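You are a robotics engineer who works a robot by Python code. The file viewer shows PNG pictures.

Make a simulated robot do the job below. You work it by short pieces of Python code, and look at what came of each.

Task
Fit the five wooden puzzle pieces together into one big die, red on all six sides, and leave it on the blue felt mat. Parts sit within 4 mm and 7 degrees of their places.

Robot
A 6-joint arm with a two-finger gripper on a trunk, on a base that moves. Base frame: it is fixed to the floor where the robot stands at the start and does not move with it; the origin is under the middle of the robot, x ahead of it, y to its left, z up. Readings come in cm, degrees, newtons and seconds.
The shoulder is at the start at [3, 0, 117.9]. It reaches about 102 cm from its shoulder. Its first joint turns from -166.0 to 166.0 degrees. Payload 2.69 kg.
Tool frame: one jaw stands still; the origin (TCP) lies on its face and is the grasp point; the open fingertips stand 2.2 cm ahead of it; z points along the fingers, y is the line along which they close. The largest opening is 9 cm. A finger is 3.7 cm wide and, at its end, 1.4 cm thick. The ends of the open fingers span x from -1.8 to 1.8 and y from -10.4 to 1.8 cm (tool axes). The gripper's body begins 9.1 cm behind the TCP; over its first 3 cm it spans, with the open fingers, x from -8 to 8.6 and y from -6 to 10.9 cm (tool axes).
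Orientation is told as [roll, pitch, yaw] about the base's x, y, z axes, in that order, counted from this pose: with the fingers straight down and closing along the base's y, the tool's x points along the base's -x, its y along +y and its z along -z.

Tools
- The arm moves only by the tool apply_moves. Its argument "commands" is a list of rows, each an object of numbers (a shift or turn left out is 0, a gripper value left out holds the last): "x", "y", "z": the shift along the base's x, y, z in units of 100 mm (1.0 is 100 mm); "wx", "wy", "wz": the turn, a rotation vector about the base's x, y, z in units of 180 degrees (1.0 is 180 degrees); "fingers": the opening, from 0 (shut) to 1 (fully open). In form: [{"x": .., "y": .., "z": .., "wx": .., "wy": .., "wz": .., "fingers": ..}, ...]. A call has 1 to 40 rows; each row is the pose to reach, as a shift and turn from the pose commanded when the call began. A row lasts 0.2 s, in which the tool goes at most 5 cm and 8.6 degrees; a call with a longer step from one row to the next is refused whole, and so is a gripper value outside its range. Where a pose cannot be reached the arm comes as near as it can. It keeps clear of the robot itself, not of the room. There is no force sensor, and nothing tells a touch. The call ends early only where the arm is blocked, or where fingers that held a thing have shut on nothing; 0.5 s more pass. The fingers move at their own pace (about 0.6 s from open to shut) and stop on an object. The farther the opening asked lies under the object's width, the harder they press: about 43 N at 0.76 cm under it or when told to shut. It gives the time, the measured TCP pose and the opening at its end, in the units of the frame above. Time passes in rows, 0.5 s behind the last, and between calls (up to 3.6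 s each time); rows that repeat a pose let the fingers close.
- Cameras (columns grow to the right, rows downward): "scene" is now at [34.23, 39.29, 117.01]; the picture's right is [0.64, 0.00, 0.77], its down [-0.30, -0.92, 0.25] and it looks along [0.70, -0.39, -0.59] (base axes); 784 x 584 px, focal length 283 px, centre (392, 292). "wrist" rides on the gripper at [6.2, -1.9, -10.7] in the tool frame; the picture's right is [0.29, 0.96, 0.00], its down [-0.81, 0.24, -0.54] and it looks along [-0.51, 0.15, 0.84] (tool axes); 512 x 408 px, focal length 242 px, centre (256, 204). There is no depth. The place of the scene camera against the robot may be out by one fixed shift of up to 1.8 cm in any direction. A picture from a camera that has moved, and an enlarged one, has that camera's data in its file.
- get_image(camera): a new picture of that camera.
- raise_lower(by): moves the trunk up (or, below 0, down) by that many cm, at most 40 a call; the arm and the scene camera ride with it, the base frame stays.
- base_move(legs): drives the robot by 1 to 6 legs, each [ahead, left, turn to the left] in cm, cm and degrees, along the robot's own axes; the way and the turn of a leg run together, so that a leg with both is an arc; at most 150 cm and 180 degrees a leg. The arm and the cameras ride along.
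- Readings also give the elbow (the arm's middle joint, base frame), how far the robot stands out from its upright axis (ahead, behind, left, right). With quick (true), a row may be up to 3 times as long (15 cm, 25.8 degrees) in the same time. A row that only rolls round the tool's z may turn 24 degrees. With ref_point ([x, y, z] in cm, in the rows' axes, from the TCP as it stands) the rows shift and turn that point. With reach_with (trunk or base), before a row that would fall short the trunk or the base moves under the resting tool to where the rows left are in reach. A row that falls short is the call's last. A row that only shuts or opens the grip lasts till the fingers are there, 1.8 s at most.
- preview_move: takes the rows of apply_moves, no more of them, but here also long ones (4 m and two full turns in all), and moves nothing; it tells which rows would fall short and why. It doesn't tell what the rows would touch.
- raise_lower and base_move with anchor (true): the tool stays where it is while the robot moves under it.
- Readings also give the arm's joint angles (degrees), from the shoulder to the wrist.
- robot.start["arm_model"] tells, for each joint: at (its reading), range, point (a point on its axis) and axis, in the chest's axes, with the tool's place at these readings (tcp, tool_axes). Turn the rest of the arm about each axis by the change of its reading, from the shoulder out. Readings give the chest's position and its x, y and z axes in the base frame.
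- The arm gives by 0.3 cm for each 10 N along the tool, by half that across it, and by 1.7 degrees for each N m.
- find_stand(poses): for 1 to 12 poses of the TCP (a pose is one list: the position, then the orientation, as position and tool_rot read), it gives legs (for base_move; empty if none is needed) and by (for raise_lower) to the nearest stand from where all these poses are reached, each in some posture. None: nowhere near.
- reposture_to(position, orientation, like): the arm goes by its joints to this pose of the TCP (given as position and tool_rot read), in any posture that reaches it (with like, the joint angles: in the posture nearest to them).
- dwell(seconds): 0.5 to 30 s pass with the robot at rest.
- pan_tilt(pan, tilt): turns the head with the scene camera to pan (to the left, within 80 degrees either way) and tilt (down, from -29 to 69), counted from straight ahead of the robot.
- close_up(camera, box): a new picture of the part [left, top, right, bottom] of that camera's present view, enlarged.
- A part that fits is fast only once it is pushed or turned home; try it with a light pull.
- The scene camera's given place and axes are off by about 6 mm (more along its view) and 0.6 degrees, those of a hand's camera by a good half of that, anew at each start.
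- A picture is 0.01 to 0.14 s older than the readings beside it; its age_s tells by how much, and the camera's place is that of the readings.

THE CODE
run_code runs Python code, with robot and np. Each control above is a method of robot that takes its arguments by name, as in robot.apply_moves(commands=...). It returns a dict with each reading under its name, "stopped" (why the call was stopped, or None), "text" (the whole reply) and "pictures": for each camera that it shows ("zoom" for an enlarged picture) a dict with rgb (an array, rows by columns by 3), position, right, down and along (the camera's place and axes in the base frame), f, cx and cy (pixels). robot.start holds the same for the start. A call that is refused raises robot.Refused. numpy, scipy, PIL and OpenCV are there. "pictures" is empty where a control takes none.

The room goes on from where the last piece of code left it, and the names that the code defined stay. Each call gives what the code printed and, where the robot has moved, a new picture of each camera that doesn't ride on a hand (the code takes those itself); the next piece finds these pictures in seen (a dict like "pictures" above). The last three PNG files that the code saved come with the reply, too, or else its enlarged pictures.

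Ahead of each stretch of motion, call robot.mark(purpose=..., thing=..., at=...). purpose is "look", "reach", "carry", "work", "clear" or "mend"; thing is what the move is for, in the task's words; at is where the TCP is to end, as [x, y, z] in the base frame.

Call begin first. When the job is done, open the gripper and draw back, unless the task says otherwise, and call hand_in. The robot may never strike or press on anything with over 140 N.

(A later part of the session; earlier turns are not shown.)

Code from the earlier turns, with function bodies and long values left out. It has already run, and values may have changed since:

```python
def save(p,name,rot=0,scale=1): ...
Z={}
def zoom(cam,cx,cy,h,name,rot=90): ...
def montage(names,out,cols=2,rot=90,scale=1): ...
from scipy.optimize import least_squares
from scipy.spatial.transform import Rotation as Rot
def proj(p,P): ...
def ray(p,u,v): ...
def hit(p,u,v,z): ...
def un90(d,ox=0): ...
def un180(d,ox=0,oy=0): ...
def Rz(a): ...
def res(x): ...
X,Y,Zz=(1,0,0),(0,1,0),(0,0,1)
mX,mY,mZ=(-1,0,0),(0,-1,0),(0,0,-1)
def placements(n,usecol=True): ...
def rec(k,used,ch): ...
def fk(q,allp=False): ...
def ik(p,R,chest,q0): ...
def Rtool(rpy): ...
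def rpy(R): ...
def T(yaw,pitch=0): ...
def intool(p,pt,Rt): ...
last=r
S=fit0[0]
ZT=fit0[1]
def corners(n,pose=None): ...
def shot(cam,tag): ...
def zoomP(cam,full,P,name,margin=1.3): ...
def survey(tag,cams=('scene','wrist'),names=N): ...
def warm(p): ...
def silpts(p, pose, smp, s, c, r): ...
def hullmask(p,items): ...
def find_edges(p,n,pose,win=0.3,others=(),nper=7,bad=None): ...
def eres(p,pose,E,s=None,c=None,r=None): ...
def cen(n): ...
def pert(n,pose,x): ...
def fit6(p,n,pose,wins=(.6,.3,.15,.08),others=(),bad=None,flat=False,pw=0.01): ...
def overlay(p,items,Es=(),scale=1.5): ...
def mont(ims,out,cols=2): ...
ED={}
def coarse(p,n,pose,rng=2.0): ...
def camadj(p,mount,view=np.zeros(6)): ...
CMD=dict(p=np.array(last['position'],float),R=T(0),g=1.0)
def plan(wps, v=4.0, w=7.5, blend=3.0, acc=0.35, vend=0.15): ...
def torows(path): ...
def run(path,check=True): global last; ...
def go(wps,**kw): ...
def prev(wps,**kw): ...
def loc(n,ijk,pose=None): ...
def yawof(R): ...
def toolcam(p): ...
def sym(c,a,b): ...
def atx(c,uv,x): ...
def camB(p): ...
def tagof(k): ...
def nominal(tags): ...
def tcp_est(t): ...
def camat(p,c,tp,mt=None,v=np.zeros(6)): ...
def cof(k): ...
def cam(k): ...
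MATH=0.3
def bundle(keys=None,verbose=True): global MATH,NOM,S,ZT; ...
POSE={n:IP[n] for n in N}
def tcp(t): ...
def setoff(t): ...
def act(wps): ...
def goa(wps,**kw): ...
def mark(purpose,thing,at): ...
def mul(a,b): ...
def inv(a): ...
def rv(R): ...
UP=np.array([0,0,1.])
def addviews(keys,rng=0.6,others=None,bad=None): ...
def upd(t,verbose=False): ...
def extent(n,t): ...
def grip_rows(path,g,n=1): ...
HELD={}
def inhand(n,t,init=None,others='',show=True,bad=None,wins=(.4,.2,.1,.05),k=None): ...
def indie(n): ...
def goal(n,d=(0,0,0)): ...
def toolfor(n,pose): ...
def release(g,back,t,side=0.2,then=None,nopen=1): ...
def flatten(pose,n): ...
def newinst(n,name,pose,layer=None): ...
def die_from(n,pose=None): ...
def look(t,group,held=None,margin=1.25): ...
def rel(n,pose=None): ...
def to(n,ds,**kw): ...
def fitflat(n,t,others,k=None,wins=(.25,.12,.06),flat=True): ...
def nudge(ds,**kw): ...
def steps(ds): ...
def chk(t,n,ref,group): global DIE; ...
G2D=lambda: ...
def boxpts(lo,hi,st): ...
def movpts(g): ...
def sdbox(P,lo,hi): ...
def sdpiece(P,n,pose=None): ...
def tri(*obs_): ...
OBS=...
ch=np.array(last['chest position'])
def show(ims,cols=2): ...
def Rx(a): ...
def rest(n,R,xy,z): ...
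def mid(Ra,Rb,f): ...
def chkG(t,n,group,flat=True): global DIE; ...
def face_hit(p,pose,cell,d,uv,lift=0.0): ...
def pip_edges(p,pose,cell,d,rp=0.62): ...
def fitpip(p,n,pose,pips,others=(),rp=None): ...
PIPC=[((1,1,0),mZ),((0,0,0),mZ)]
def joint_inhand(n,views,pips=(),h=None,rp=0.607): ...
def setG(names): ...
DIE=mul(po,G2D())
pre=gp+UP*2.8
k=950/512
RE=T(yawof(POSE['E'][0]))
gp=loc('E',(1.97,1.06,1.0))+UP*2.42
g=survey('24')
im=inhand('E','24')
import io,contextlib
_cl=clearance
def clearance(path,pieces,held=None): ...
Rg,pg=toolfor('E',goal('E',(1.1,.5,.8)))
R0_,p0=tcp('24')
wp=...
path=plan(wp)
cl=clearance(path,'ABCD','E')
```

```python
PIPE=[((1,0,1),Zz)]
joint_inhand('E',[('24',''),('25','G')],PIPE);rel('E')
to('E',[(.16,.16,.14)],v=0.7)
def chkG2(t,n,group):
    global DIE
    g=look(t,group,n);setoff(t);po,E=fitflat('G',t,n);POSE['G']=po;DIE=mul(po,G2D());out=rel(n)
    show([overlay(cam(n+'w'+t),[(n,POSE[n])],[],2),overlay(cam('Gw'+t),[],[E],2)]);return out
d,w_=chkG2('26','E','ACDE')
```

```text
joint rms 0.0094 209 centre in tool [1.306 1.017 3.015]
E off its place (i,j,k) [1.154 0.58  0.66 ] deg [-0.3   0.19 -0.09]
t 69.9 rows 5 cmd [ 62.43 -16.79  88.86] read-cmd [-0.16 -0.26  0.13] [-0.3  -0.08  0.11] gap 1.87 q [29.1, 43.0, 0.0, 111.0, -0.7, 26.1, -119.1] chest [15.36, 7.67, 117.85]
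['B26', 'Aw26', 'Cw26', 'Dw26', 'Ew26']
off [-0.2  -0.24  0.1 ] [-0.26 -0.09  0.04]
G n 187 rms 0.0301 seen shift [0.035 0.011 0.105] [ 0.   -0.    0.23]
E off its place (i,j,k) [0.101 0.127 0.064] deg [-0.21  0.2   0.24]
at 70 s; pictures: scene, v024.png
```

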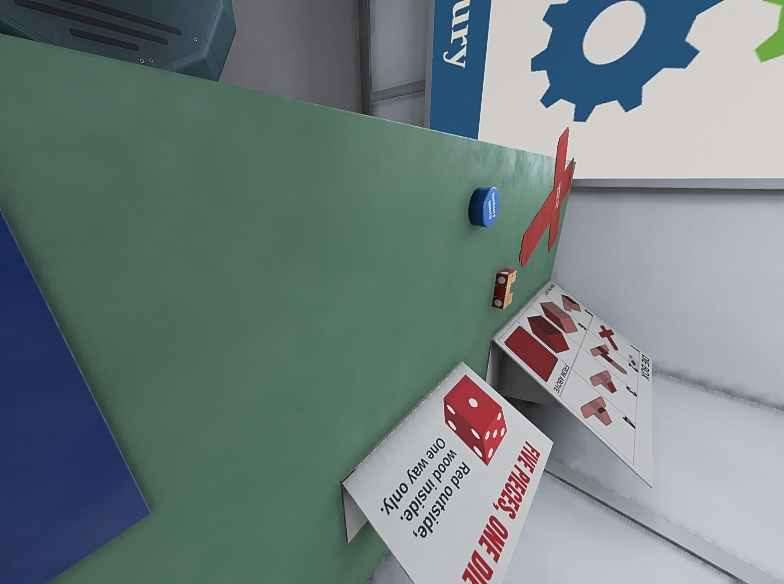

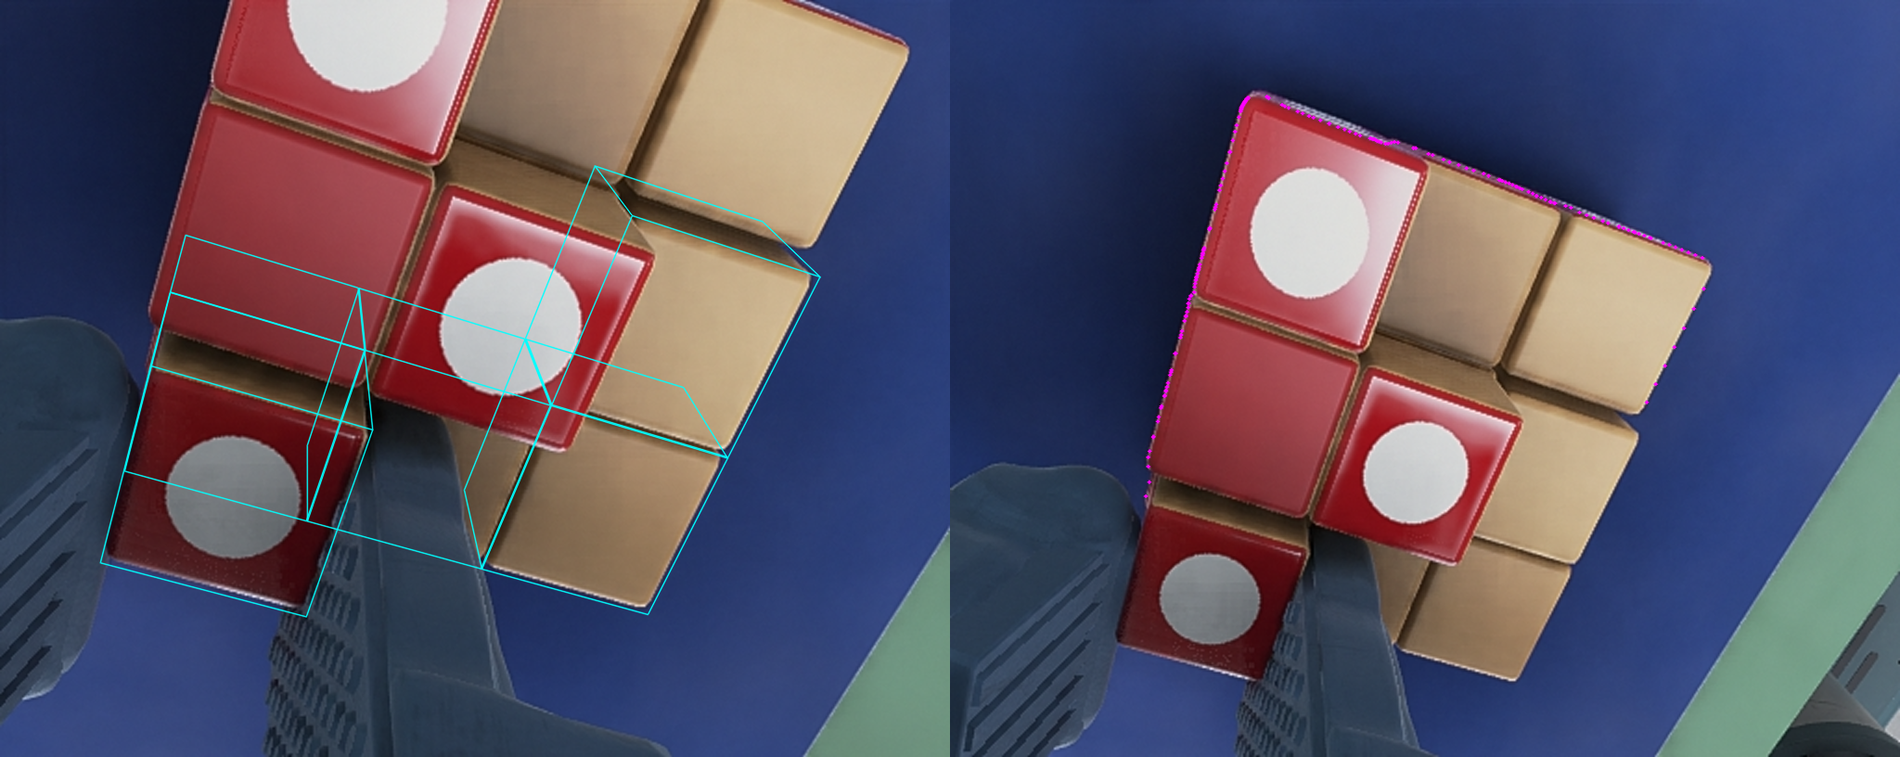

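```python
def pipfit(p,n,pose,pips,zsig=0.05,rp=0.607):
    PE=[pip_edges(p,pose,*f) for f in pips]
    for it in range(2):
        def po_(x): return pert(n,pose,np.r_[x[:3],0,0,x[3]])
        r=least_squares(lambda x:np.concatenate([np.linalg.norm(face_hit(p,po_(x),*fc,uv),axis=1)-rp for fc,uv in zip(pips,PE)]+[[x[2]/zsig*.01,x[3]*(.1 if len(pips)>1 else 10)]]),np.zeros(4),loss='soft_l1',f_scale=.01)
        PE=[pip_edges(p,po_(r.x),*f) for f in pips]
    print(n,'pip fit',r.x[:3].round(3),np.degrees(r.x[3]).round(2),np.sqrt(np.mean(r.fun**2)).round(4),[len(u) for u in PE]);return po_(r.x)
ZD=ZT+MATH+1.5*S
DIE=(DIE[0],np.r_[DIE[1][:2],ZD])
for t in('25','26'):
    for zs in(0.03,1):
        pc=pipfit(cam('Gw'+t),'C',goal('C'),PIPC,zs);D0=DIE;DIE=die_from('C',pc);print(DIE[1].round(3),yawof(DIE[0]).round(2));rel('E',mul(tcp(t),HELD['E']));DIE=D0
```

```text
C pip fit [-0.035 -0.01  -0.073] -0.74 0.0285 [24, 18]
[ 61.319 -20.043  85.259] 89.33
E off its place (i,j,k) [1.133 0.619 0.784] deg [-0.3   0.19  0.42]
C pip fit [-0.035 -0.009 -0.081] -0.75 0.0256 [24, 18]
[ 61.319 -20.042  85.251] 89.32
E off its place (i,j,k) [1.132 0.619 0.792] deg [-0.3   0.19  0.43]
C pip fit [-0.023 -0.021 -0.055] -0.66 0.0052 [22, 24]
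[ 61.329 -20.057  85.278] 89.41
E off its place (i,j,k) [0.107 0.137 0.275] deg [-0.22  0.19  0.9 ]
C pip fit [-0.025 -0.02  -0.061] -0.66 0.0047 [22, 24]
[ 61.328 -20.055  85.272] 89.41
E off its place (i,j,k) [0.106 0.136 0.281] deg [-0.22  0.19  0.9 ]
at 70 s; pictures: none, as the robot has not moved
```

```python
steps([(-.06,-.07,-.1),(-.12,-.13,-.16),(-.12,-.13,-.26)])
g=look('27','ACDE','E');setoff('27')
pc=pipfit(cam('Gw27'),'C',goal('C'),PIPC,1);pe=pipfit(cam('Gw27'),'E',POSE['E'],PIPE,1);D0=DIE;DIE=die_from('C',pc);rel('E');rel('E',pe);DIE=D0
show([overlay(cam('Gw27'),[],[],2)],1)
```

```text
t 70.5 rows 3 cmd [ 62.56 -16.91  88.6 ] read-cmd [-0.17 -0.13  0.16] [-0.3  -0.08  0.11] gap 1.87 q [29.1, 43.3, 0.0, 110.7, -0.7, 26.1, -119.1] chest [15.37, 7.67, 117.85]
['B27', 'Aw27', 'Cw27', 'Dw27', 'Ew27']
off [-0.17 -0.17  0.2 ] [-0.29 -0.05  0.03]
C pip fit [ 0.028  0.023 -0.076] -0.82 0.0016 [21, 24]
E pip fit [-0.002 -0.001  0.005] -0.0 0.0019 [24]
E off its place (i,j,k) [0.009 0.045 0.14 ] deg [-0.18  0.23  1.05]
E off its place (i,j,k) [0.008 0.047 0.145] deg [-0.18  0.23  1.05]
at 71 s; pictures: scene, v025.png
```

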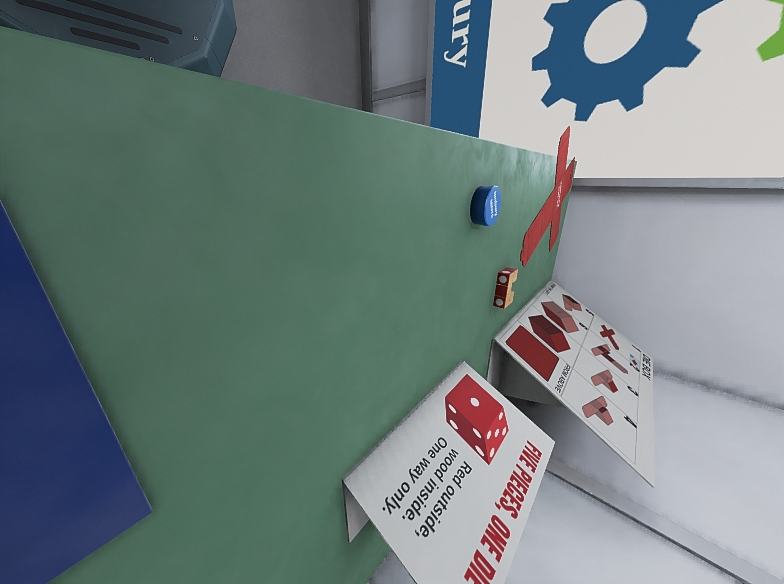

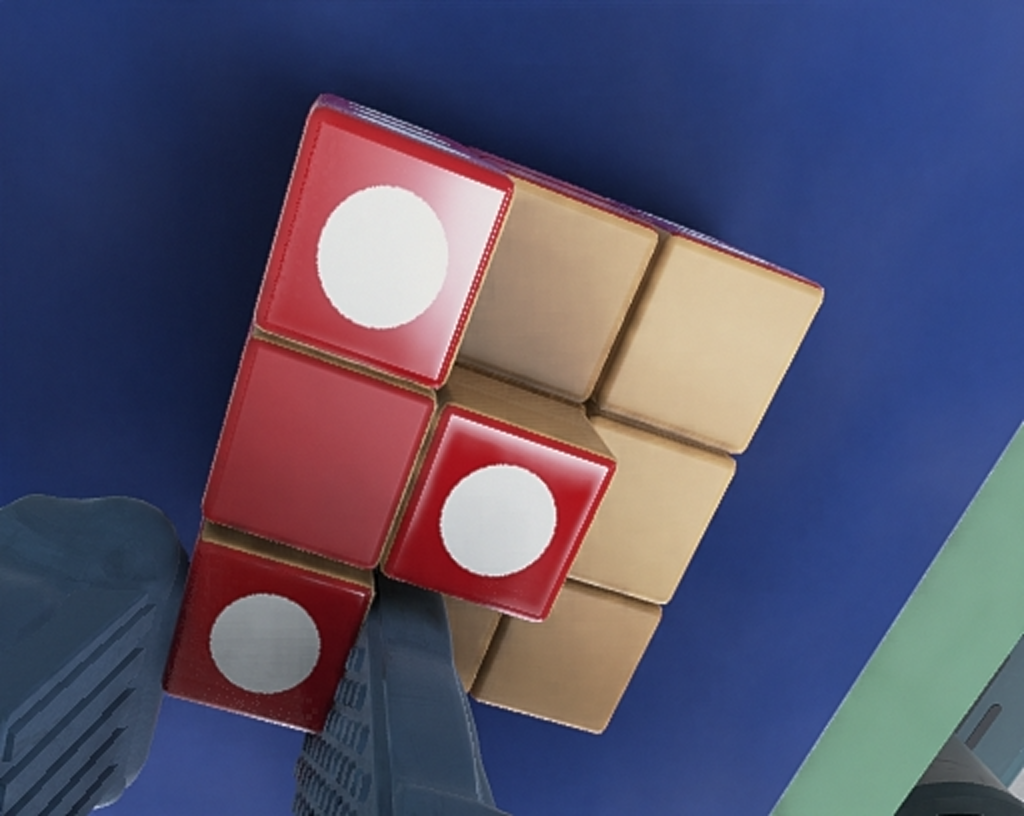

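```python
p=CMD['p']+DIE[0]@np.array([0,-.02,-.12]);Rc=CMD['R'];iv,jv=DIE[0][:,0],DIE[0][:,1]
run([(p,Rc,CMD['g'])])
mark('clear','long puzzle piece',tcp('27')[1]+UP*5)
p=CMD['p']
run([(p,Rc,0.4),(p+jv*.2+iv*.15+UP*.1,Rc,0.4),(p+jv*.35+iv*.4+UP*1,Rc,0.4),(p+jv*.4+iv*.6+UP*2.8,Rc,0.45),(p+jv*.4+iv*.8+UP*4.4,Rc,0.55),(p+jv*.4+iv*.9+UP*5,Rc,0.6)])
g=look('28','ACDE');setoff('28')
pc=pipfit(cam('Gw28'),'C',goal('C'),PIPC,1);pe=pipfit(cam('Gw28'),'E',goal('E'),PIPE,1)
POSE['E']=pe;POSE['C']=pc
po,E=fitflat('E','28','G',k='Gw28');POSE['E']=po;rel('C');rel('E');rel('E',pe)
show([overlay(cam('Gw28'),[],[E],2),overlay(Z['w28'],[],[],2)])
```

```text
t 70.9 rows 1 cmd [ 62.58 -16.91  88.48] read-cmd [-0.31 -0.1   0.15] [-0.3  -0.08  0.11] gap 1.87 q [29.1, 43.5, 0.0, 110.7, -0.8, 25.9, -119.1] chest [15.36, 7.67, 117.85]
t 73.0 rows 6 cmd [ 62.18 -16.01  93.48] read-cmd [-0.32 -0.19  0.13] [-0.2  -0.08  0.11] gap 5.37 q [28.4, 37.0, 0.0, 112.7, -0.6, 30.4, -118.6] chest [15.36, 7.68, 117.85]
['B28', 'Aw28', 'Bw28', 'Cw28', 'Dw28', 'Ew28']
off [-0.26 -0.16  0.11] [-0.22 -0.07  0.05]
C pip fit [ 0.005  0.018 -0.058] -0.82 0.0378 [24, 19]
E pip fit [ 0.013  0.067 -0.02 ] 0.0 0.0017 [24]
E n 58 rms 0.0184 seen shift [ 0.022 -0.014  0.05 ] [ 0.   -0.   -0.26]
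C off its place (i,j,k) [ 0.018 -0.005 -0.058] deg [-0.    0.   -0.82]
E off its place (i,j,k) [ 0.053 -0.035  0.029] deg [-0.   -0.   -0.26]
E off its place (i,j,k) [ 0.067 -0.013 -0.02 ] deg [ 0. -0.  0.]
at 73 s; pictures: scene, v026.png
```

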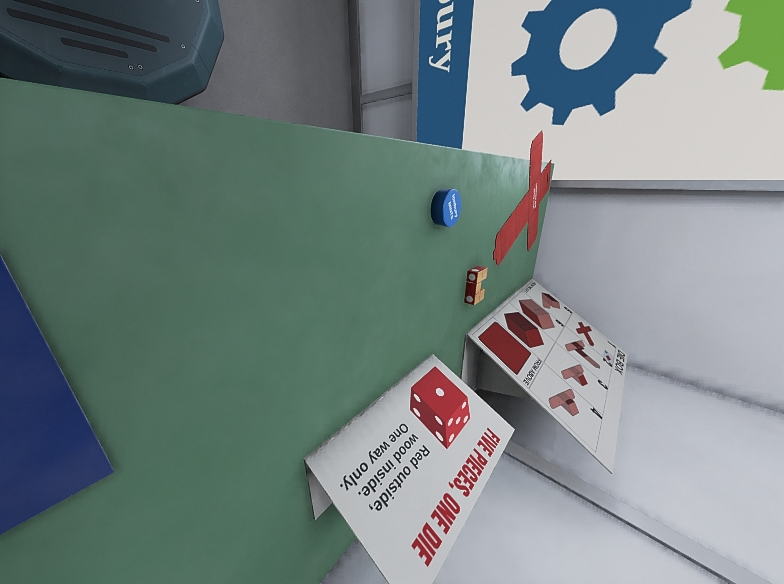

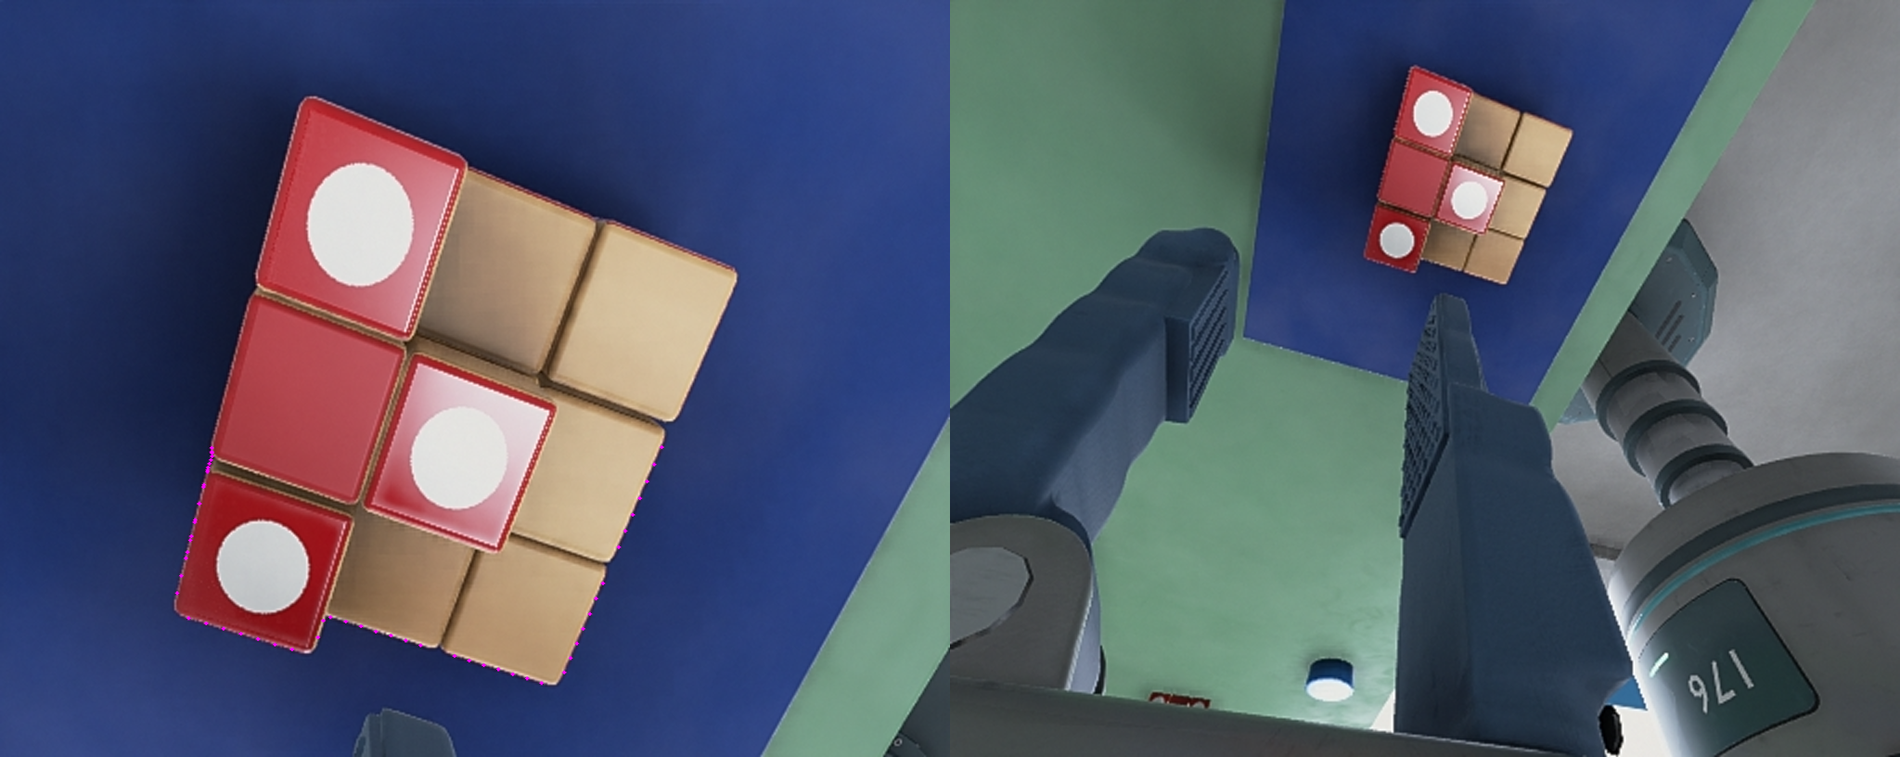

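```python
setG('ACDE');POSE['G']=mul(DIE,inv(G2D()))
def graspB1():
    R=T(yawof(POSE['B'][0])+90,-45);return R,loc('B',(0,.3,.1))-R@np.array([1.85,0,2.2])
RB1,pB1=graspB1();HB1=mul(inv((RB1,pB1)),POSE['B'])
Y2=42
BI=rest('B',Rz(Y2-90)@Rx(-90),(63,2),ZT);Ra,pa=mul(BI,inv(HB1))
Rd=T(90,45);TD=(Rd,np.array([-1.5*S,1.5*S-0.6,S/2+0.12])-Rd@np.array([-1.85,0,2.2]));HB2=mul(inv(TD),indie('B'))
Rb,pb=mul(BI,inv(HB2));Rf,pf=mul(goal('B'),inv(HB2))
print(pB1,rpy(RB1),pa,rpy(Ra),pb,rpy(Rb),pf,rpy(Rf))
for h in(HB1,HB2): P=corners('B',h);print(P.min(0).round(2),P.max(0).round(2),P[P[:,2].argmin()].round(2))
def lastcarry(R0_,p0,Rg,pg,n=10):
    az=yawof(np.c_[R0_[:,2],R0_[:,2],R0_[:,2]])-yawof(np.c_[Rg[:,2],Rg[:,2],Rg[:,2]])
    Rn=lambda f:Rz(-az*f)@R0_@Rz(180*f);Ec=Rot.from_matrix(Rg@Rn(1).T).as_rotvec()
    a=p0+UP*7.5;b=pg+UP*4+DIE[0][:,1]*1.0
    wp=[(p0+UP*3.5,R0_,None)]
    for f in np.linspace(0,1,n+1)[1:]:
        wp.append((a+(b-a)*f+UP*1.0*np.sin(np.pi*f),Rot.from_rotvec(Ec*f).as_matrix()@Rn(f),None))
    return wp+[(pg,Rg,None)]
keep=dict(CMD);keepB=POSE['B'];q=last['joint angles']
def sim(wp,pieces,held=None,**kw):
    global q
    path=plan(act(wp),**kw);clearance(path,pieces,held);qs=[]
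    for p,R,g in path:
        q,e=ik(p,R,ch,q);qs.append(q)
    qs=np.array(qs);print(' min',qs.min(0).round(0),'max',qs.max(0).round(0),'step',np.abs(np.diff(qs,axis=0)).max(0).round(0),'end',q.round(0))
    CMD.update(p=path[-1][0],R=path[-1][1],g=path[-1][2])
try:
    R0_,p0=tcp('28');pre=pB1-RB1[:,2]*3+RB1[:,1]*.4
    sim([(pre-RB1[:,2]*6,RB1,.85),(pre,RB1,.85),(pB1+RB1[:,1]*.12,RB1,.78)],'GB',blend=6)
    HELD['B']=HB1;CMD['g']=.66
    sim([(pB1+UP*3.5,mid(RB1,Ra,.03),None),(pa+UP*3,mid(RB1,Ra,.97),None),(pa,Ra,None)],'G','B')
    POSE['B']=BI;yv=Ra[:,1];CMD['g']=.85
    sim([(pa+yv*.4-Ra[:,2]*.3,Ra,None),(pa+yv*.6-Ra[:,2]*2+UP*1,mid(Ra,Rb,.12),None),((pa+pb)/2+yv*.6+UP*4,mid(Ra,Rb,.5),None),(pb+yv*.4-Rb[:,2]*3,Rb,None),(pb+yv*.12,Rb,.78)],'GB',blend=4)
    HELD['B']=HB2;CMD['g']=.66
    Rg,pg=toolfor('B',goal('B',(0,2.7,.6)))
    sim(lastcarry(Rb,pb,Rg,pg),'G','B',w=8.2)
    sim([(pf,Rf,None)],'G')
finally:
    CMD.update(keep);POSE['B']=keepB
```

```text
[69.00399358 36.81476607 85.07000735] [  0.        -45.         88.9614808] [62.52914498  5.60852042 85.65021016] [-0. 45. 42.] [59.51975411  2.89885271 85.64955352] [  0. -45.  42.] [ 58.69799893 -23.04924818  89.31526484] [  -0.00052734   45.0003343  -179.92675876]
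[-1.82 -5.99  0.5 ] [2.42 0.   4.74] [1.  0.  0.5]
[-2.36 -5.99  0.45] [1.88 0.   4.69] [-0.95 -5.99  0.45]
17 rows; clearances under 3 cm: {('fix', 'table'): (0.28, 16), ('fix', 'B'): (0.12, 16), ('mov', 'table'): (0.71, 16), ('mov', 'board'): (2.91, 15), ('mov', 'B'): (1.15, 16), ('body', 'mint'): (1.69, 16)}
 min [ -14.   38.    0.  103.    2.   31. -153.] max [  27.   58.    0.  115.   86.   46. -119.] step [3. 3. 0. 2. 7. 2. 3.] end [ -14.   58.    0.  103.   86.   43. -153.]
17 rows; clearances under 3 cm: {('fix', 'table'): (0.86, 16), ('mov', 'table'): (1.03, 16), ('held', 'table'): (0.08, 16), ('body', 'table'): (2.67, 16)}
 min [ -14.   46.    0.   92.  -24.   31. -150.] max [ -9.  61.   0. 107.  84.  69. -15.] step [ 1.  3.  0.  2. 13.  5. 15.] end [ -9.  61.   0.  92. -24.  69. -15.]
16 rows; clearances under 3 cm: {('fix', 'table'): (0.86, 15), ('fix', 'B'): (0.12, 15), ('mov', 'table'): (1.29, 15), ('mov', 'B'): (1.13, 15)}
 min [ -10.   37.    0.   93.  -23.   10. -190.] max [ 31.  60.   0. 139. 116.  68. -15.] step [ 5.  5.  0.  6. 46.  9. 50.] end [  28.   52.    0.  136.  116.   48. -190.]
31 rows; clearances under 3 cm: {('fix', 'table'): (2.22, 0), ('mov', 'table'): (2.39, 0), ('held', 'table'): (1.44, 0), ('held', 'G'): (0.6, 30), ('fix', 'G'): (1.99, 30), ('mov', 'G'): (2.26, 30)}
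 min [  28.   36.    0.  132.  109.   42. -188.] max [ 56.  49.   0. 141. 122.  47.   7.] step [1. 4. 0. 1. 2. 1. 9.] end [ 55.  45.   0. 132. 122.  43.   4.]
3 rows; clearances under 3 cm: {('fix', 'G'): (0.12, 2), ('mov', 'G'): (0.47, 2)}
 min [ 52.  45.   0. 129. 123.  42.   4.] max [ 54.  46.   0. 131. 124.  43.   5.] step [2. 1. 0. 1. 1. 1. 1.] end [ 52.  46.   0. 129. 124.  42.   5.]
at 73 s; pictures: none, as the robot has not moved
```

```python
Y2=89
BI=rest('B',Rz(Y2-90)@Rx(-90),(66,4),ZT);Ra,pa=mul(BI,inv(HB1));Rb,pb=mul(BI,inv(HB2))
keep=dict(CMD);keepB=POSE['B'];q=last['joint angles']
try:
    sim([(pre-RB1[:,2]*6,RB1,.85),(pre,RB1,.85),(pB1+RB1[:,1]*.12,RB1,.78)],'GB',blend=6)
    HELD['B']=HB1;CMD['g']=.66
    sim([(pB1+UP*3.5,mid(RB1,Ra,.03),None),(pa+UP*3,mid(RB1,Ra,.97),None),(pa,Ra,None)],'G','B')
    POSE['B']=BI;yv=Ra[:,1];CMD['g']=.85
    sim([(pa+yv*.4-Ra[:,2]*.3,Ra,None),(pa+yv*.6-Ra[:,2]*2+UP*1,mid(Ra,Rb,.12),None),((pa+pb)/2+yv*.6+UP*4,mid(Ra,Rb,.5),None),(pb+yv*.4-Rb[:,2]*3,Rb,None),(pb+yv*.12,Rb,.78)],'GB',blend=4)
    HELD['B']=HB2;CMD['g']=.66
    Rg,pg=toolfor('B',goal('B',(0,2.7,.6)))
    sim(lastcarry(Rb,pb,Rg,pg),'G','B',w=8.2)
    sim([(pf,Rf,None)],'G')
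finally:
    CMD.update(keep);POSE['B']=keepB
prev(act([(pre-RB1[:,2]*6,RB1,.85),(pre,RB1,.85),(pB1+RB1[:,1]*.12,RB1,.78)]),blend=6)
print(robot.find_stand(poses=[[float(v) for v in np.r_[p,rpy(R)]] for R,p in[(RB1,pB1),(Ra,pa),(Rb,pb),(Rg,pg),(Rf,pf)]])['text'])
```

```text
17 rows; clearances under 3 cm: {('fix', 'table'): (0.28, 16), ('fix', 'B'): (0.12, 16), ('mov', 'table'): (0.71, 16), ('mov', 'board'): (2.91, 15), ('mov', 'B'): (1.15, 16), ('body', 'mint'): (1.69, 16)}
 min [ -14.   38.    0.  103.    2.   31. -153.] max [  27.   58.    0.  115.   86.   46. -119.] step [3. 3. 0. 2. 7. 2. 3.] end [ -14.   58.    0.  103.   86.   43. -153.]
16 rows; clearances under 3 cm: {('fix', 'table'): (0.86, 15), ('mov', 'table'): (1.03, 15), ('held', 'table'): (0.08, 15), ('body', 'table'): (2.67, 15)}
 min [ -19.   44.    0.  104.  -59.   24. -151.] max [-14.  56.   0. 114.  84.  51. -17.] step [ 1.  3.  0.  2. 17.  5. 16.] end [-19.  55.   0. 111. -59.  51. -17.]
16 rows; clearances under 3 cm: {('fix', 'table'): (0.86, 15), ('fix', 'B'): (0.12, 15), ('mov', 'table'): (1.29, 15), ('mov', 'B'): (1.13, 15)}
 min [ -19.   39.    0.  108.  -58.   20. -162.] max [ 28.  56.   0. 122.  53.  55. -17.] step [ 5.  4.  0.  3. 21.  7. 24.] end [  26.   56.    0.  108.   53.   53. -162.]
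35 rows; clearances under 3 cm: {('fix', 'table'): (2.26, 0), ('mov', 'table'): (2.43, 0), ('held', 'table'): (1.48, 0), ('mov', 'G'): (2.26, 34), ('held', 'G'): (0.6, 34), ('fix', 'G'): (1.99, 34)}
 min [  26.   38.    0.  109.   51.   42. -161.] max [ 56.  54.   0. 135. 122.  55.   7.] step [1. 3. 0. 2. 4. 1. 7.] end [ 55.  45.   0. 132. 122.  43.   4.]
3 rows; clearances under 3 cm: {('fix', 'G'): (0.12, 2), ('mov', 'G'): (0.47, 2)}
 min [ 52.  45.   0. 129. 123.  42.   4.] max [ 54.  46.   0. 131. 124.  43.   5.] step [2. 1. 0. 1. 1. 1. 1.] end [ 52.  46.   0. 129. 124.  42.   5.]
every row is in reach
legs: []
by: 0.0
at 73 s; pictures: scene
```

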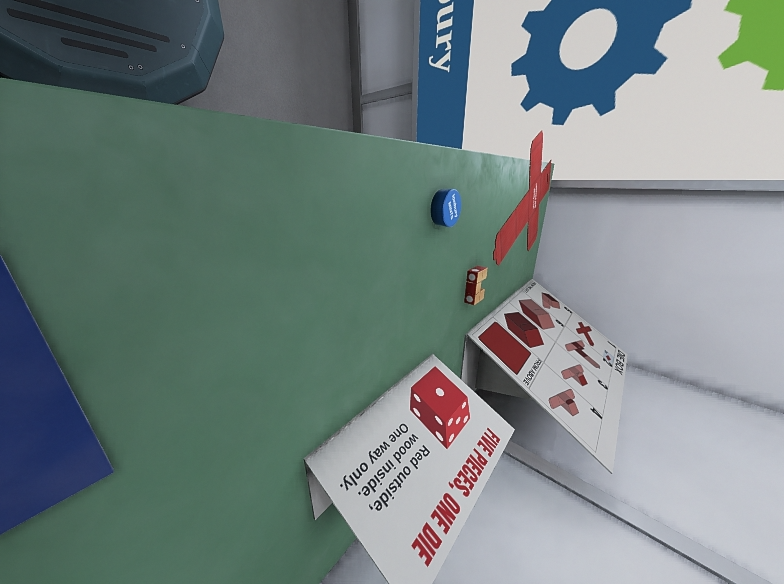

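```python
mark('reach','flat U-shaped wooden puzzle piece',pB1)
goa([(pre-RB1[:,2]*6,RB1,.85),(pre,RB1,.85)],blend=6,v=4.5)
g=survey('29',names='B');print(g)
addviews(['Bw29'],rng=0);upd('29');extent('B','29')
for n in 'ACDE': POSE[n]=goal(n)
show([overlay(cam('Bw29'),[('B',POSE['B'])],[ED['Bw29']],2),overlay(Z['w29'],[],[],2)])
```

```text
t 77.1 rows 15 cmd [68.82 34.86 87.08] read-cmd [-0.33 -0.4   0.08] [-0.21  0.14  0.  ] gap 7.48 q [-11.1, 54.2, 0.0, 107.2, 83.1, 44.2, -153.4] chest [15.32, 8.02, 117.87]
['Bw29']
Bw29 92 0.0064; 
S,ZT,c,r,mat [ 1.998 81.992  0.006  0.144  0.326] [0.001 0.06  0.001 0.004 0.024] rms 0.39
wcam [  6.3   -1.75 -10.73] [0.02 0.02 0.06] [ 0.05  0.05 -0.19] s [-1.03  0.25  0.52] b [-0.78 -0.43 -0.07]
view [ 0.01  0.02 -0.02] [0.02 0.01 0.01]
off [-0.33 -0.38  0.05] [-0.16  0.16  0.01]
B in tool [-2.03 -6.48  3.61] [ 2.23 -0.48  7.86]
at 77 s; pictures: scene, v027.png
```

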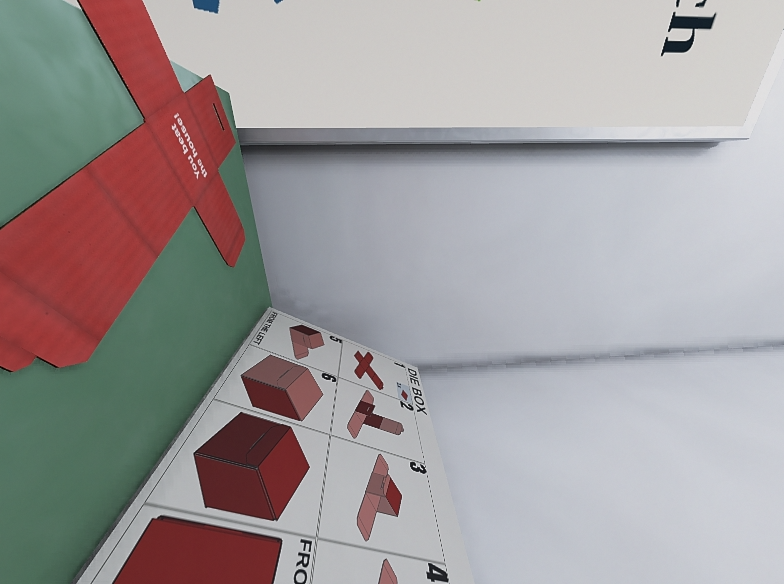

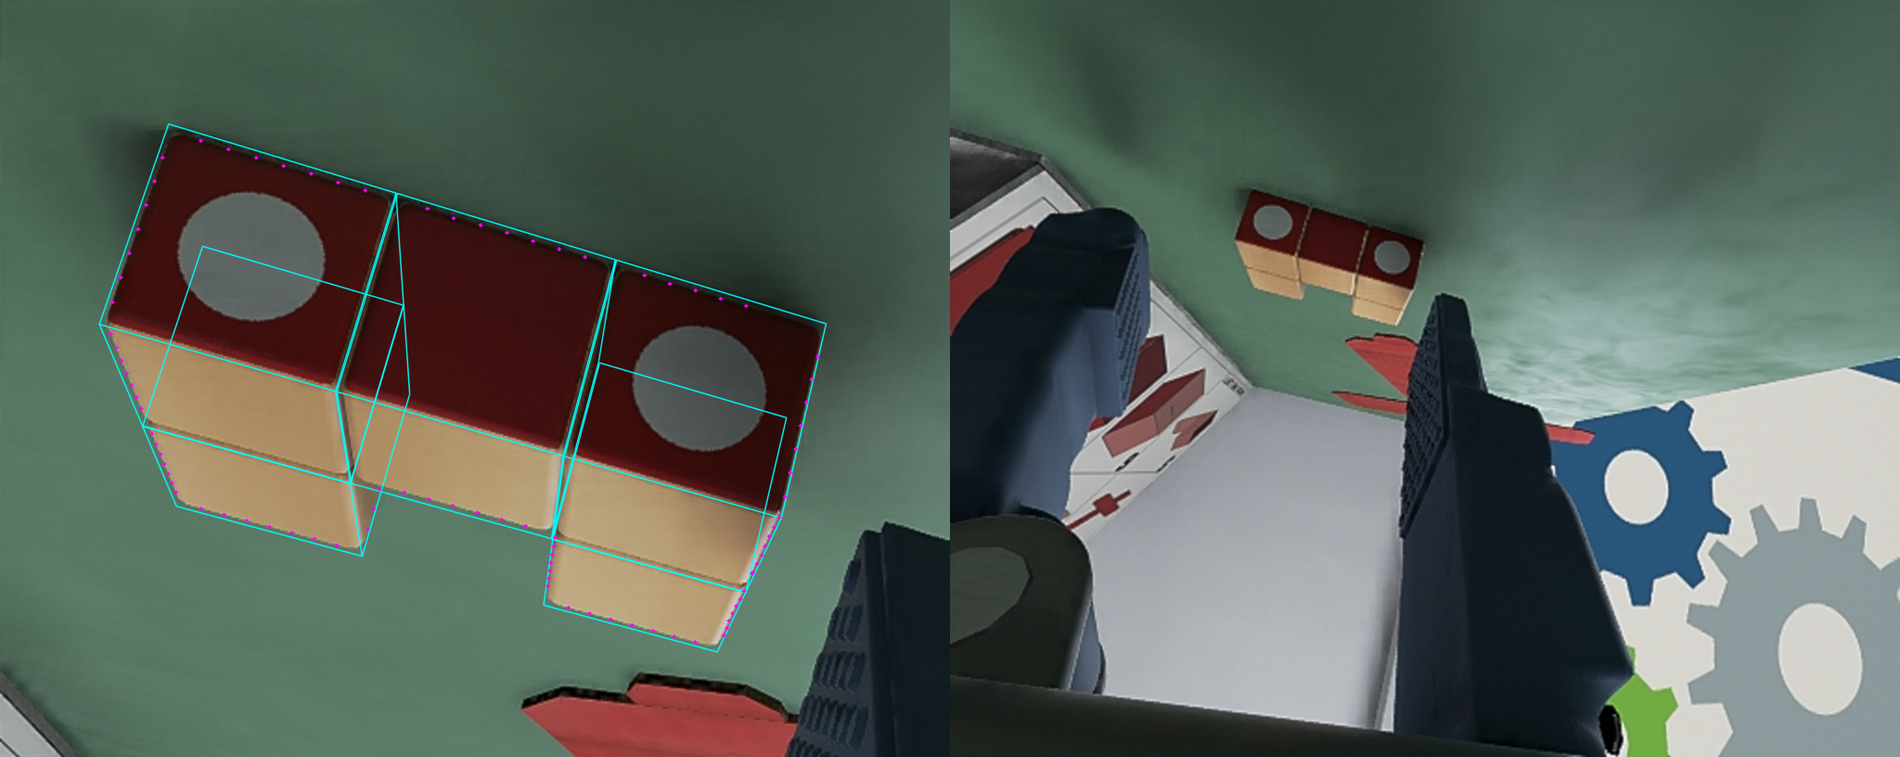

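```python
RB1,pB1=graspB1()
run(grip_rows(plan(act([(pB1+RB1[:,1]*.15,RB1,0.77)]),v=1.6),0.6))
g=survey('30',names='B');print(g);extent('B','30')
im=inhand('B','30');setoff('30');PIPB1=[((0,0,0),mY),((2,0,0),mY)];h=joint_inhand('B',[('30','')],PIPB1);print(rv(h[0]@HB1[0].T));extent('B','30');show([im,overlay(Z['w30'],[],[],2)])
```

```text
t 79.1 rows 6 cmd [69.18 37.19 85.01] read-cmd [-0.31 -0.19  0.23] [-0.36 -0.19  0.  ] gap 5.88 q [-13.8, 57.2, 0.0, 104.6, 86.2, 43.1, -154.5] chest [15.32, 8.03, 117.87]
['Bw30']
B in tool [-1.64 -6.08  0.52] [ 2.62 -0.07  4.78]
B n 86 rms 0.0061 rot in tool [-0.16 44.84  0.51] world tilt [ 0.   -0.02] lowest 82.04
B in tool [-1.77 -6.    0.57] [2.52 0.04 4.81]
off [-0.27 -0.25  0.18] [-0.31 -0.17 -0.  ]
joint rms 0.0085 140 centre in tool [ 0.526 -2.974  2.531]
[ 0.16360098 -0.12254206  0.61052504]
B in tool [-1.77 -6.    0.55] [2.54 0.05 4.8 ]
at 79 s; pictures: scene, v028.png
```

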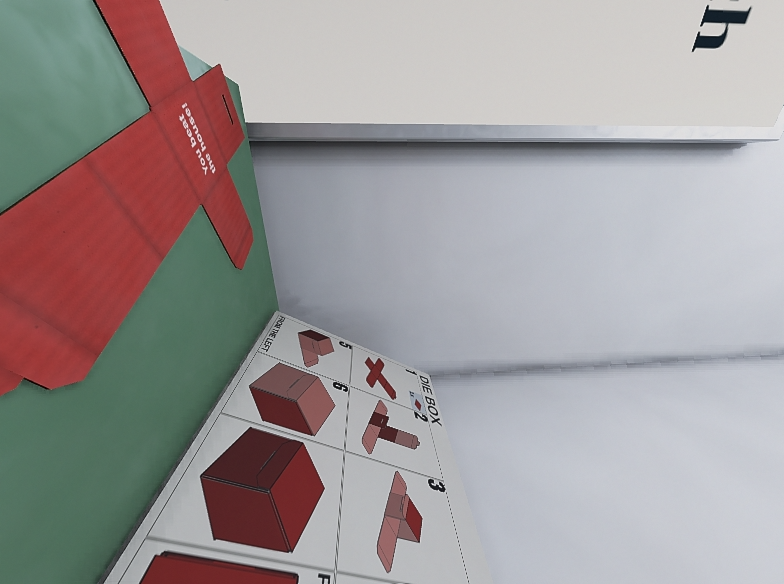

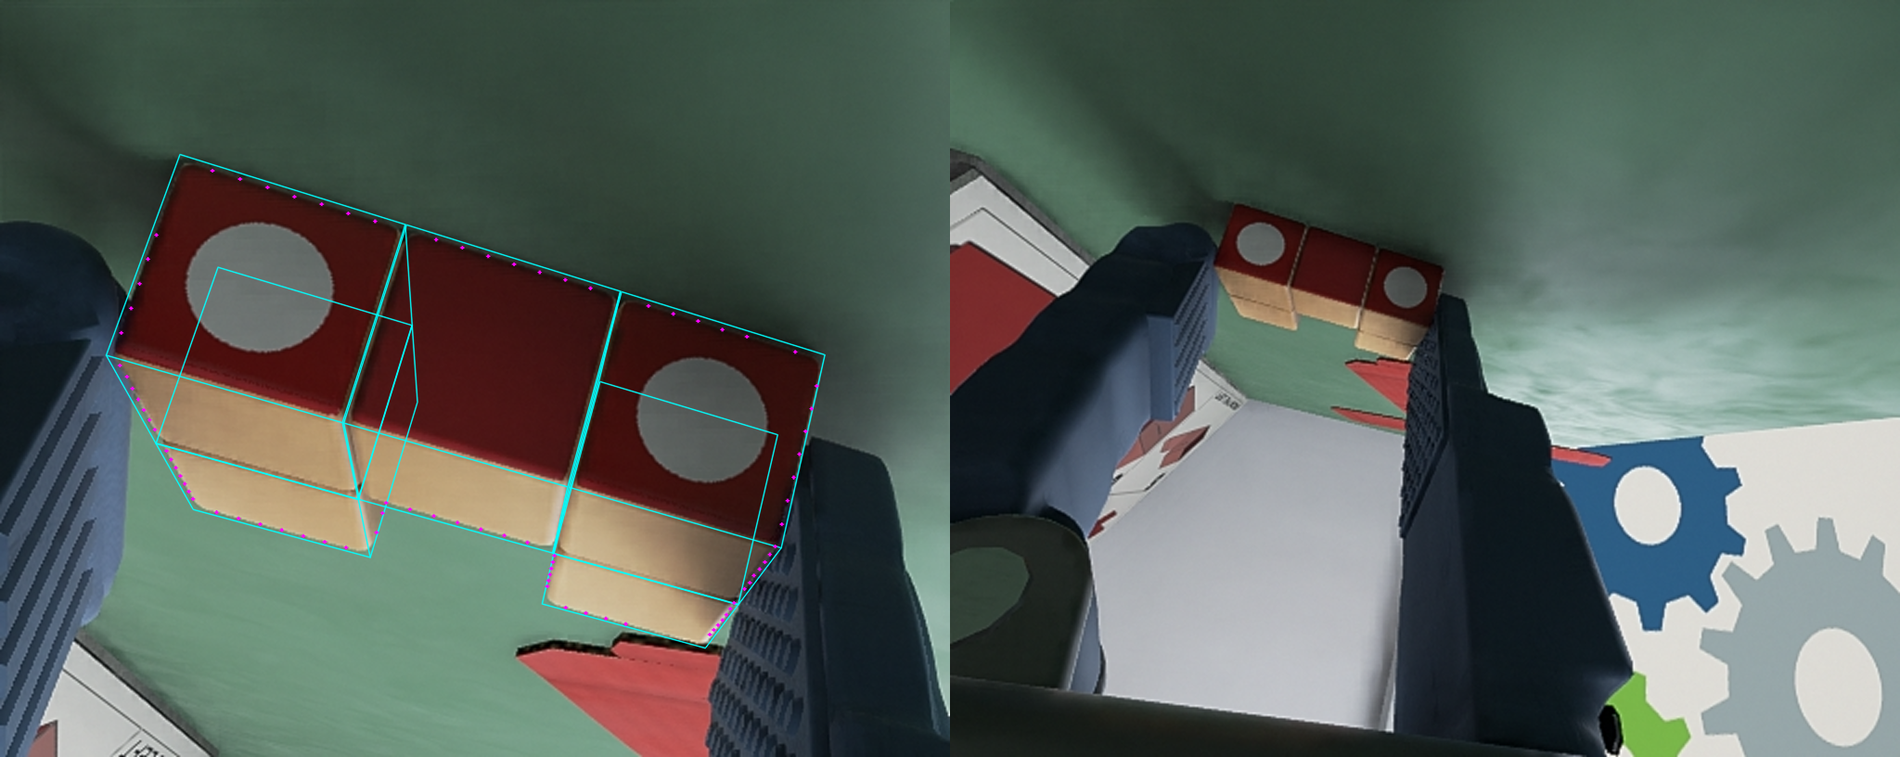

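```python
BI=rest('B',Rz(Y2-90)@Rx(-90),(66,4),ZT);Ra,pa=toolfor('B',BI);R0_,p0=tcp('30')
wp=act([(p0+UP*3.5,mid(R0_,Ra,.03),None),(pa+UP*3,mid(R0_,Ra,.97),None),(pa+UP*.45,Ra,None)])
path=plan(wp);cl=clearance(path,'G','B');assert min(v[0] for v in cl.values())>.3
mark('carry','flat U-shaped puzzle piece, first quarter turn',pa)
run(path)
g=look('31','B','B');im=inhand('B','31');setoff('31');h=joint_inhand('B',[('31','')],PIPB1);print(rv(h[0]@HB1[0].T),corners('B')[:,2].min());show([im,overlay(Z['w31'],[],[],2)])
```

```text
16 rows; clearances under 3 cm: {('fix', 'table'): (1.3, 15), ('mov', 'table'): (1.33, 15), ('held', 'table'): (0.52, 15)}
t 82.7 rows 16 cmd [63.34  6.45 85.9 ] read-cmd [-0.34 -0.26  0.07] [-0.19 -0.22  0.09] gap 5.88 q [-18.5, 53.9, 0.0, 112.9, -59.7, 50.5, -16.6] chest [15.29, 8.03, 117.87]
['Bw31']
B n 90 rms 0.01 rot in tool [-0.32 44.61  0.42] world tilt [ 0.23 -0.45] lowest 82.38
B in tool [-1.76 -5.99  0.55] [2.54 0.04 4.79]
off [-0.35 -0.28  0.15] [-0.14 -0.22  0.06]
joint rms 0.0095 144 centre in tool [ 0.534 -2.967  2.516]
[-0.00850993 -0.18797864  0.56354893] 82.40664023876653
at 83 s; pictures: scene, v029.png
```

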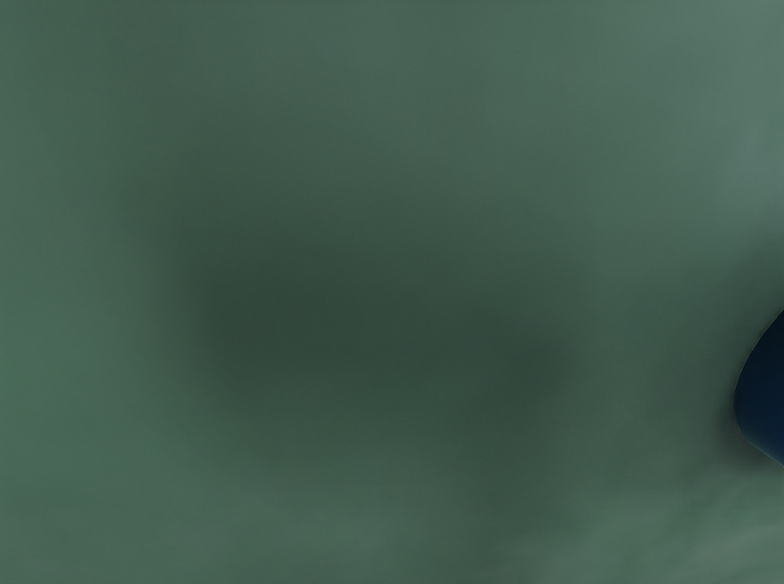

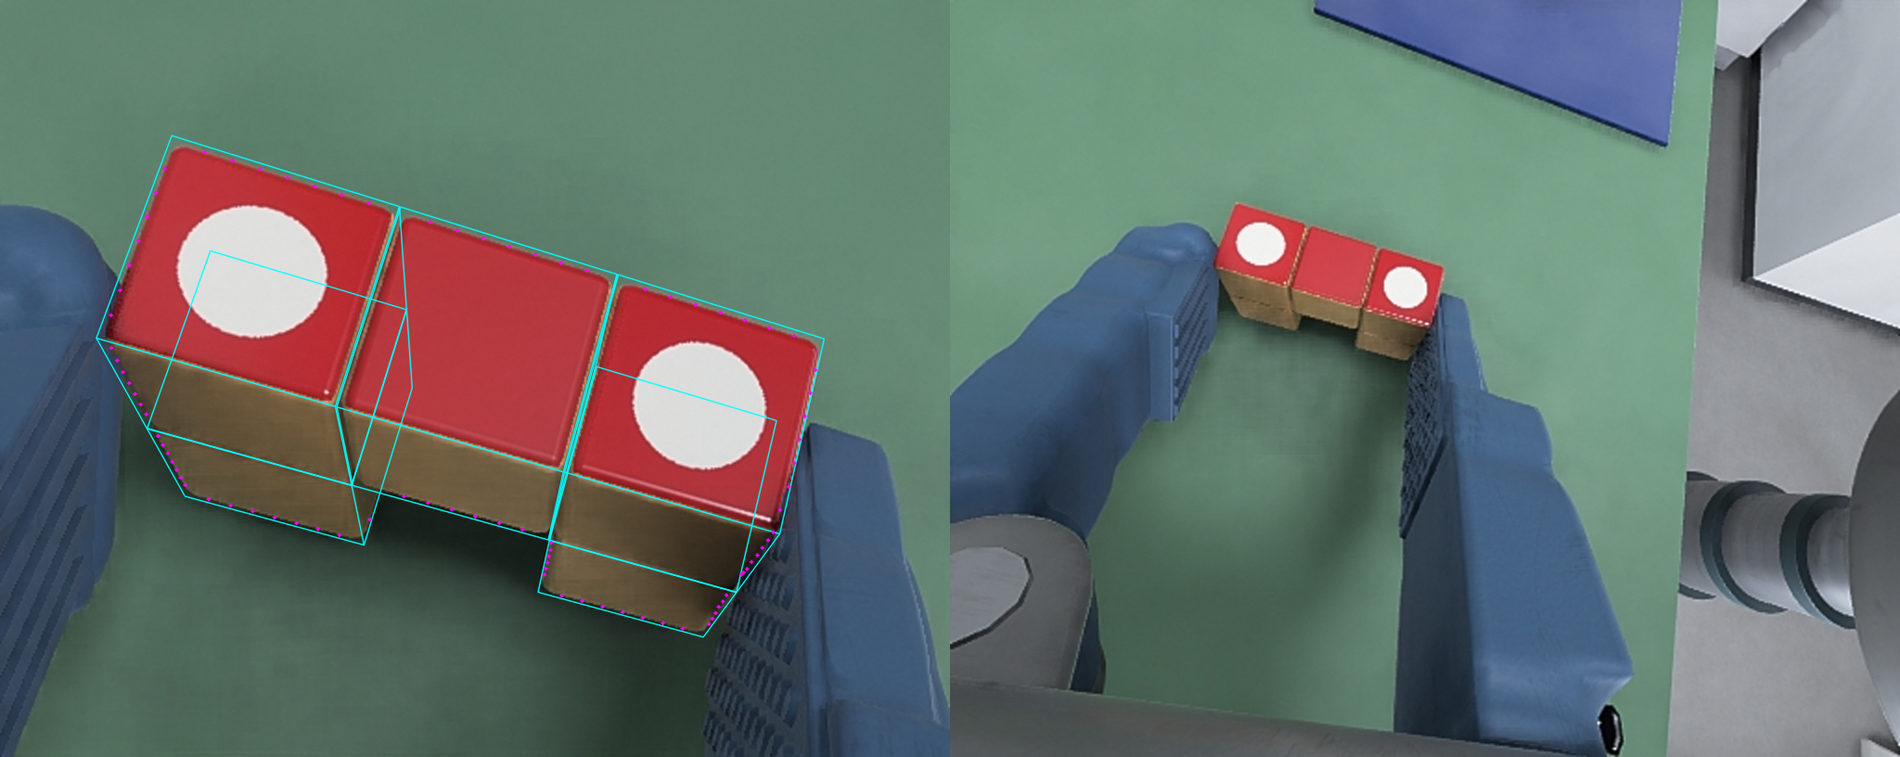

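```python
Rd=T(90,45);TD=(Rd,np.array([-1.5*S,1.5*S-0.65,S/2+0.15])-Rd@np.array([-1.85,0,2.2]));HB2=mul(inv(TD),indie('B'))
f=flatten(POSE['B'],'B');BI=(f[0],f[1]+UP*(ZT-corners('B',f)[:,2].min()))
Ra,pa=toolfor('B',BI)
run(grip_rows(plan(act([(pa,Ra,None)]),v=0.6),0.84))
POSE['B']=BI;Rb,pb=mul(BI,inv(HB2));yv=Rb[:,1]
wp=act([(pa+yv*.4-Ra[:,2]*.1,Ra,None),(pa+yv*.6-Ra[:,2]*2+UP*1,mid(Ra,Rb,.12),None),((pa+pb)/2+yv*.6+UP*4,mid(Ra,Rb,.5),None),(pb+yv*.4-Rb[:,2]*2.6,Rb,None)])
path=plan(wp,blend=4);cl=clearance(path,'GB');assert min(v[0] for v in cl.values())>.3
mark('reach','flat U-shaped puzzle piece, second grip',pb)
run(path)
g=survey('32',names='B');print(g);setoff('32')
po,E=fitflat('B','32',[],wins=(.5,.25,.12,.06));POSE['B']=po;extent('B','32');print(corners('B')[:,2].min())
show([overlay(cam('Bw32'),[('B',po)],[E],1.8),overlay(Z['w32'],[],[],1.8)])
```

```text
t 84.0 rows 4 cmd [63.33  6.46 85.46] read-cmd [-0.33 -0.16  0.17] [ 0.05 -0.05  0.02] gap 7.57 q [-18.6, 54.4, 0.0, 112.6, -59.6, 50.4, -16.5] chest [15.29, 8.03, 117.87]
15 rows; clearances under 3 cm: {('fix', 'table'): (1.26, 0), ('fix', 'B'): (0.39, 0), ('mov', 'table'): (1.82, 0), ('mov', 'B'): (1.7, 0), ('body', 'G'): (2.94, 14)}
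t 87.5 rows 15 cmd [62.8   0.47 87.28] read-cmd [-0.16 -0.5   0.02] [ 0.07  0.06 -0.13] gap 7.57 q [29.1, 53.9, 0.0, 108.1, 49.4, 55.6, -160.5] chest [15.3, 7.66, 117.92]
['Bw32']
off [-0.18 -0.48  0.03] [ 0.19  0.06 -0.13]
B n 94 rms 0.0179 seen shift [0.129 0.085 0.016] [-0.   -0.    0.14]
B in tool [-2.73 -6.37  3.14] [ 1.56 -0.34  7.38]
82.00788121739984
at 87 s; pictures: scene, v030.png
```

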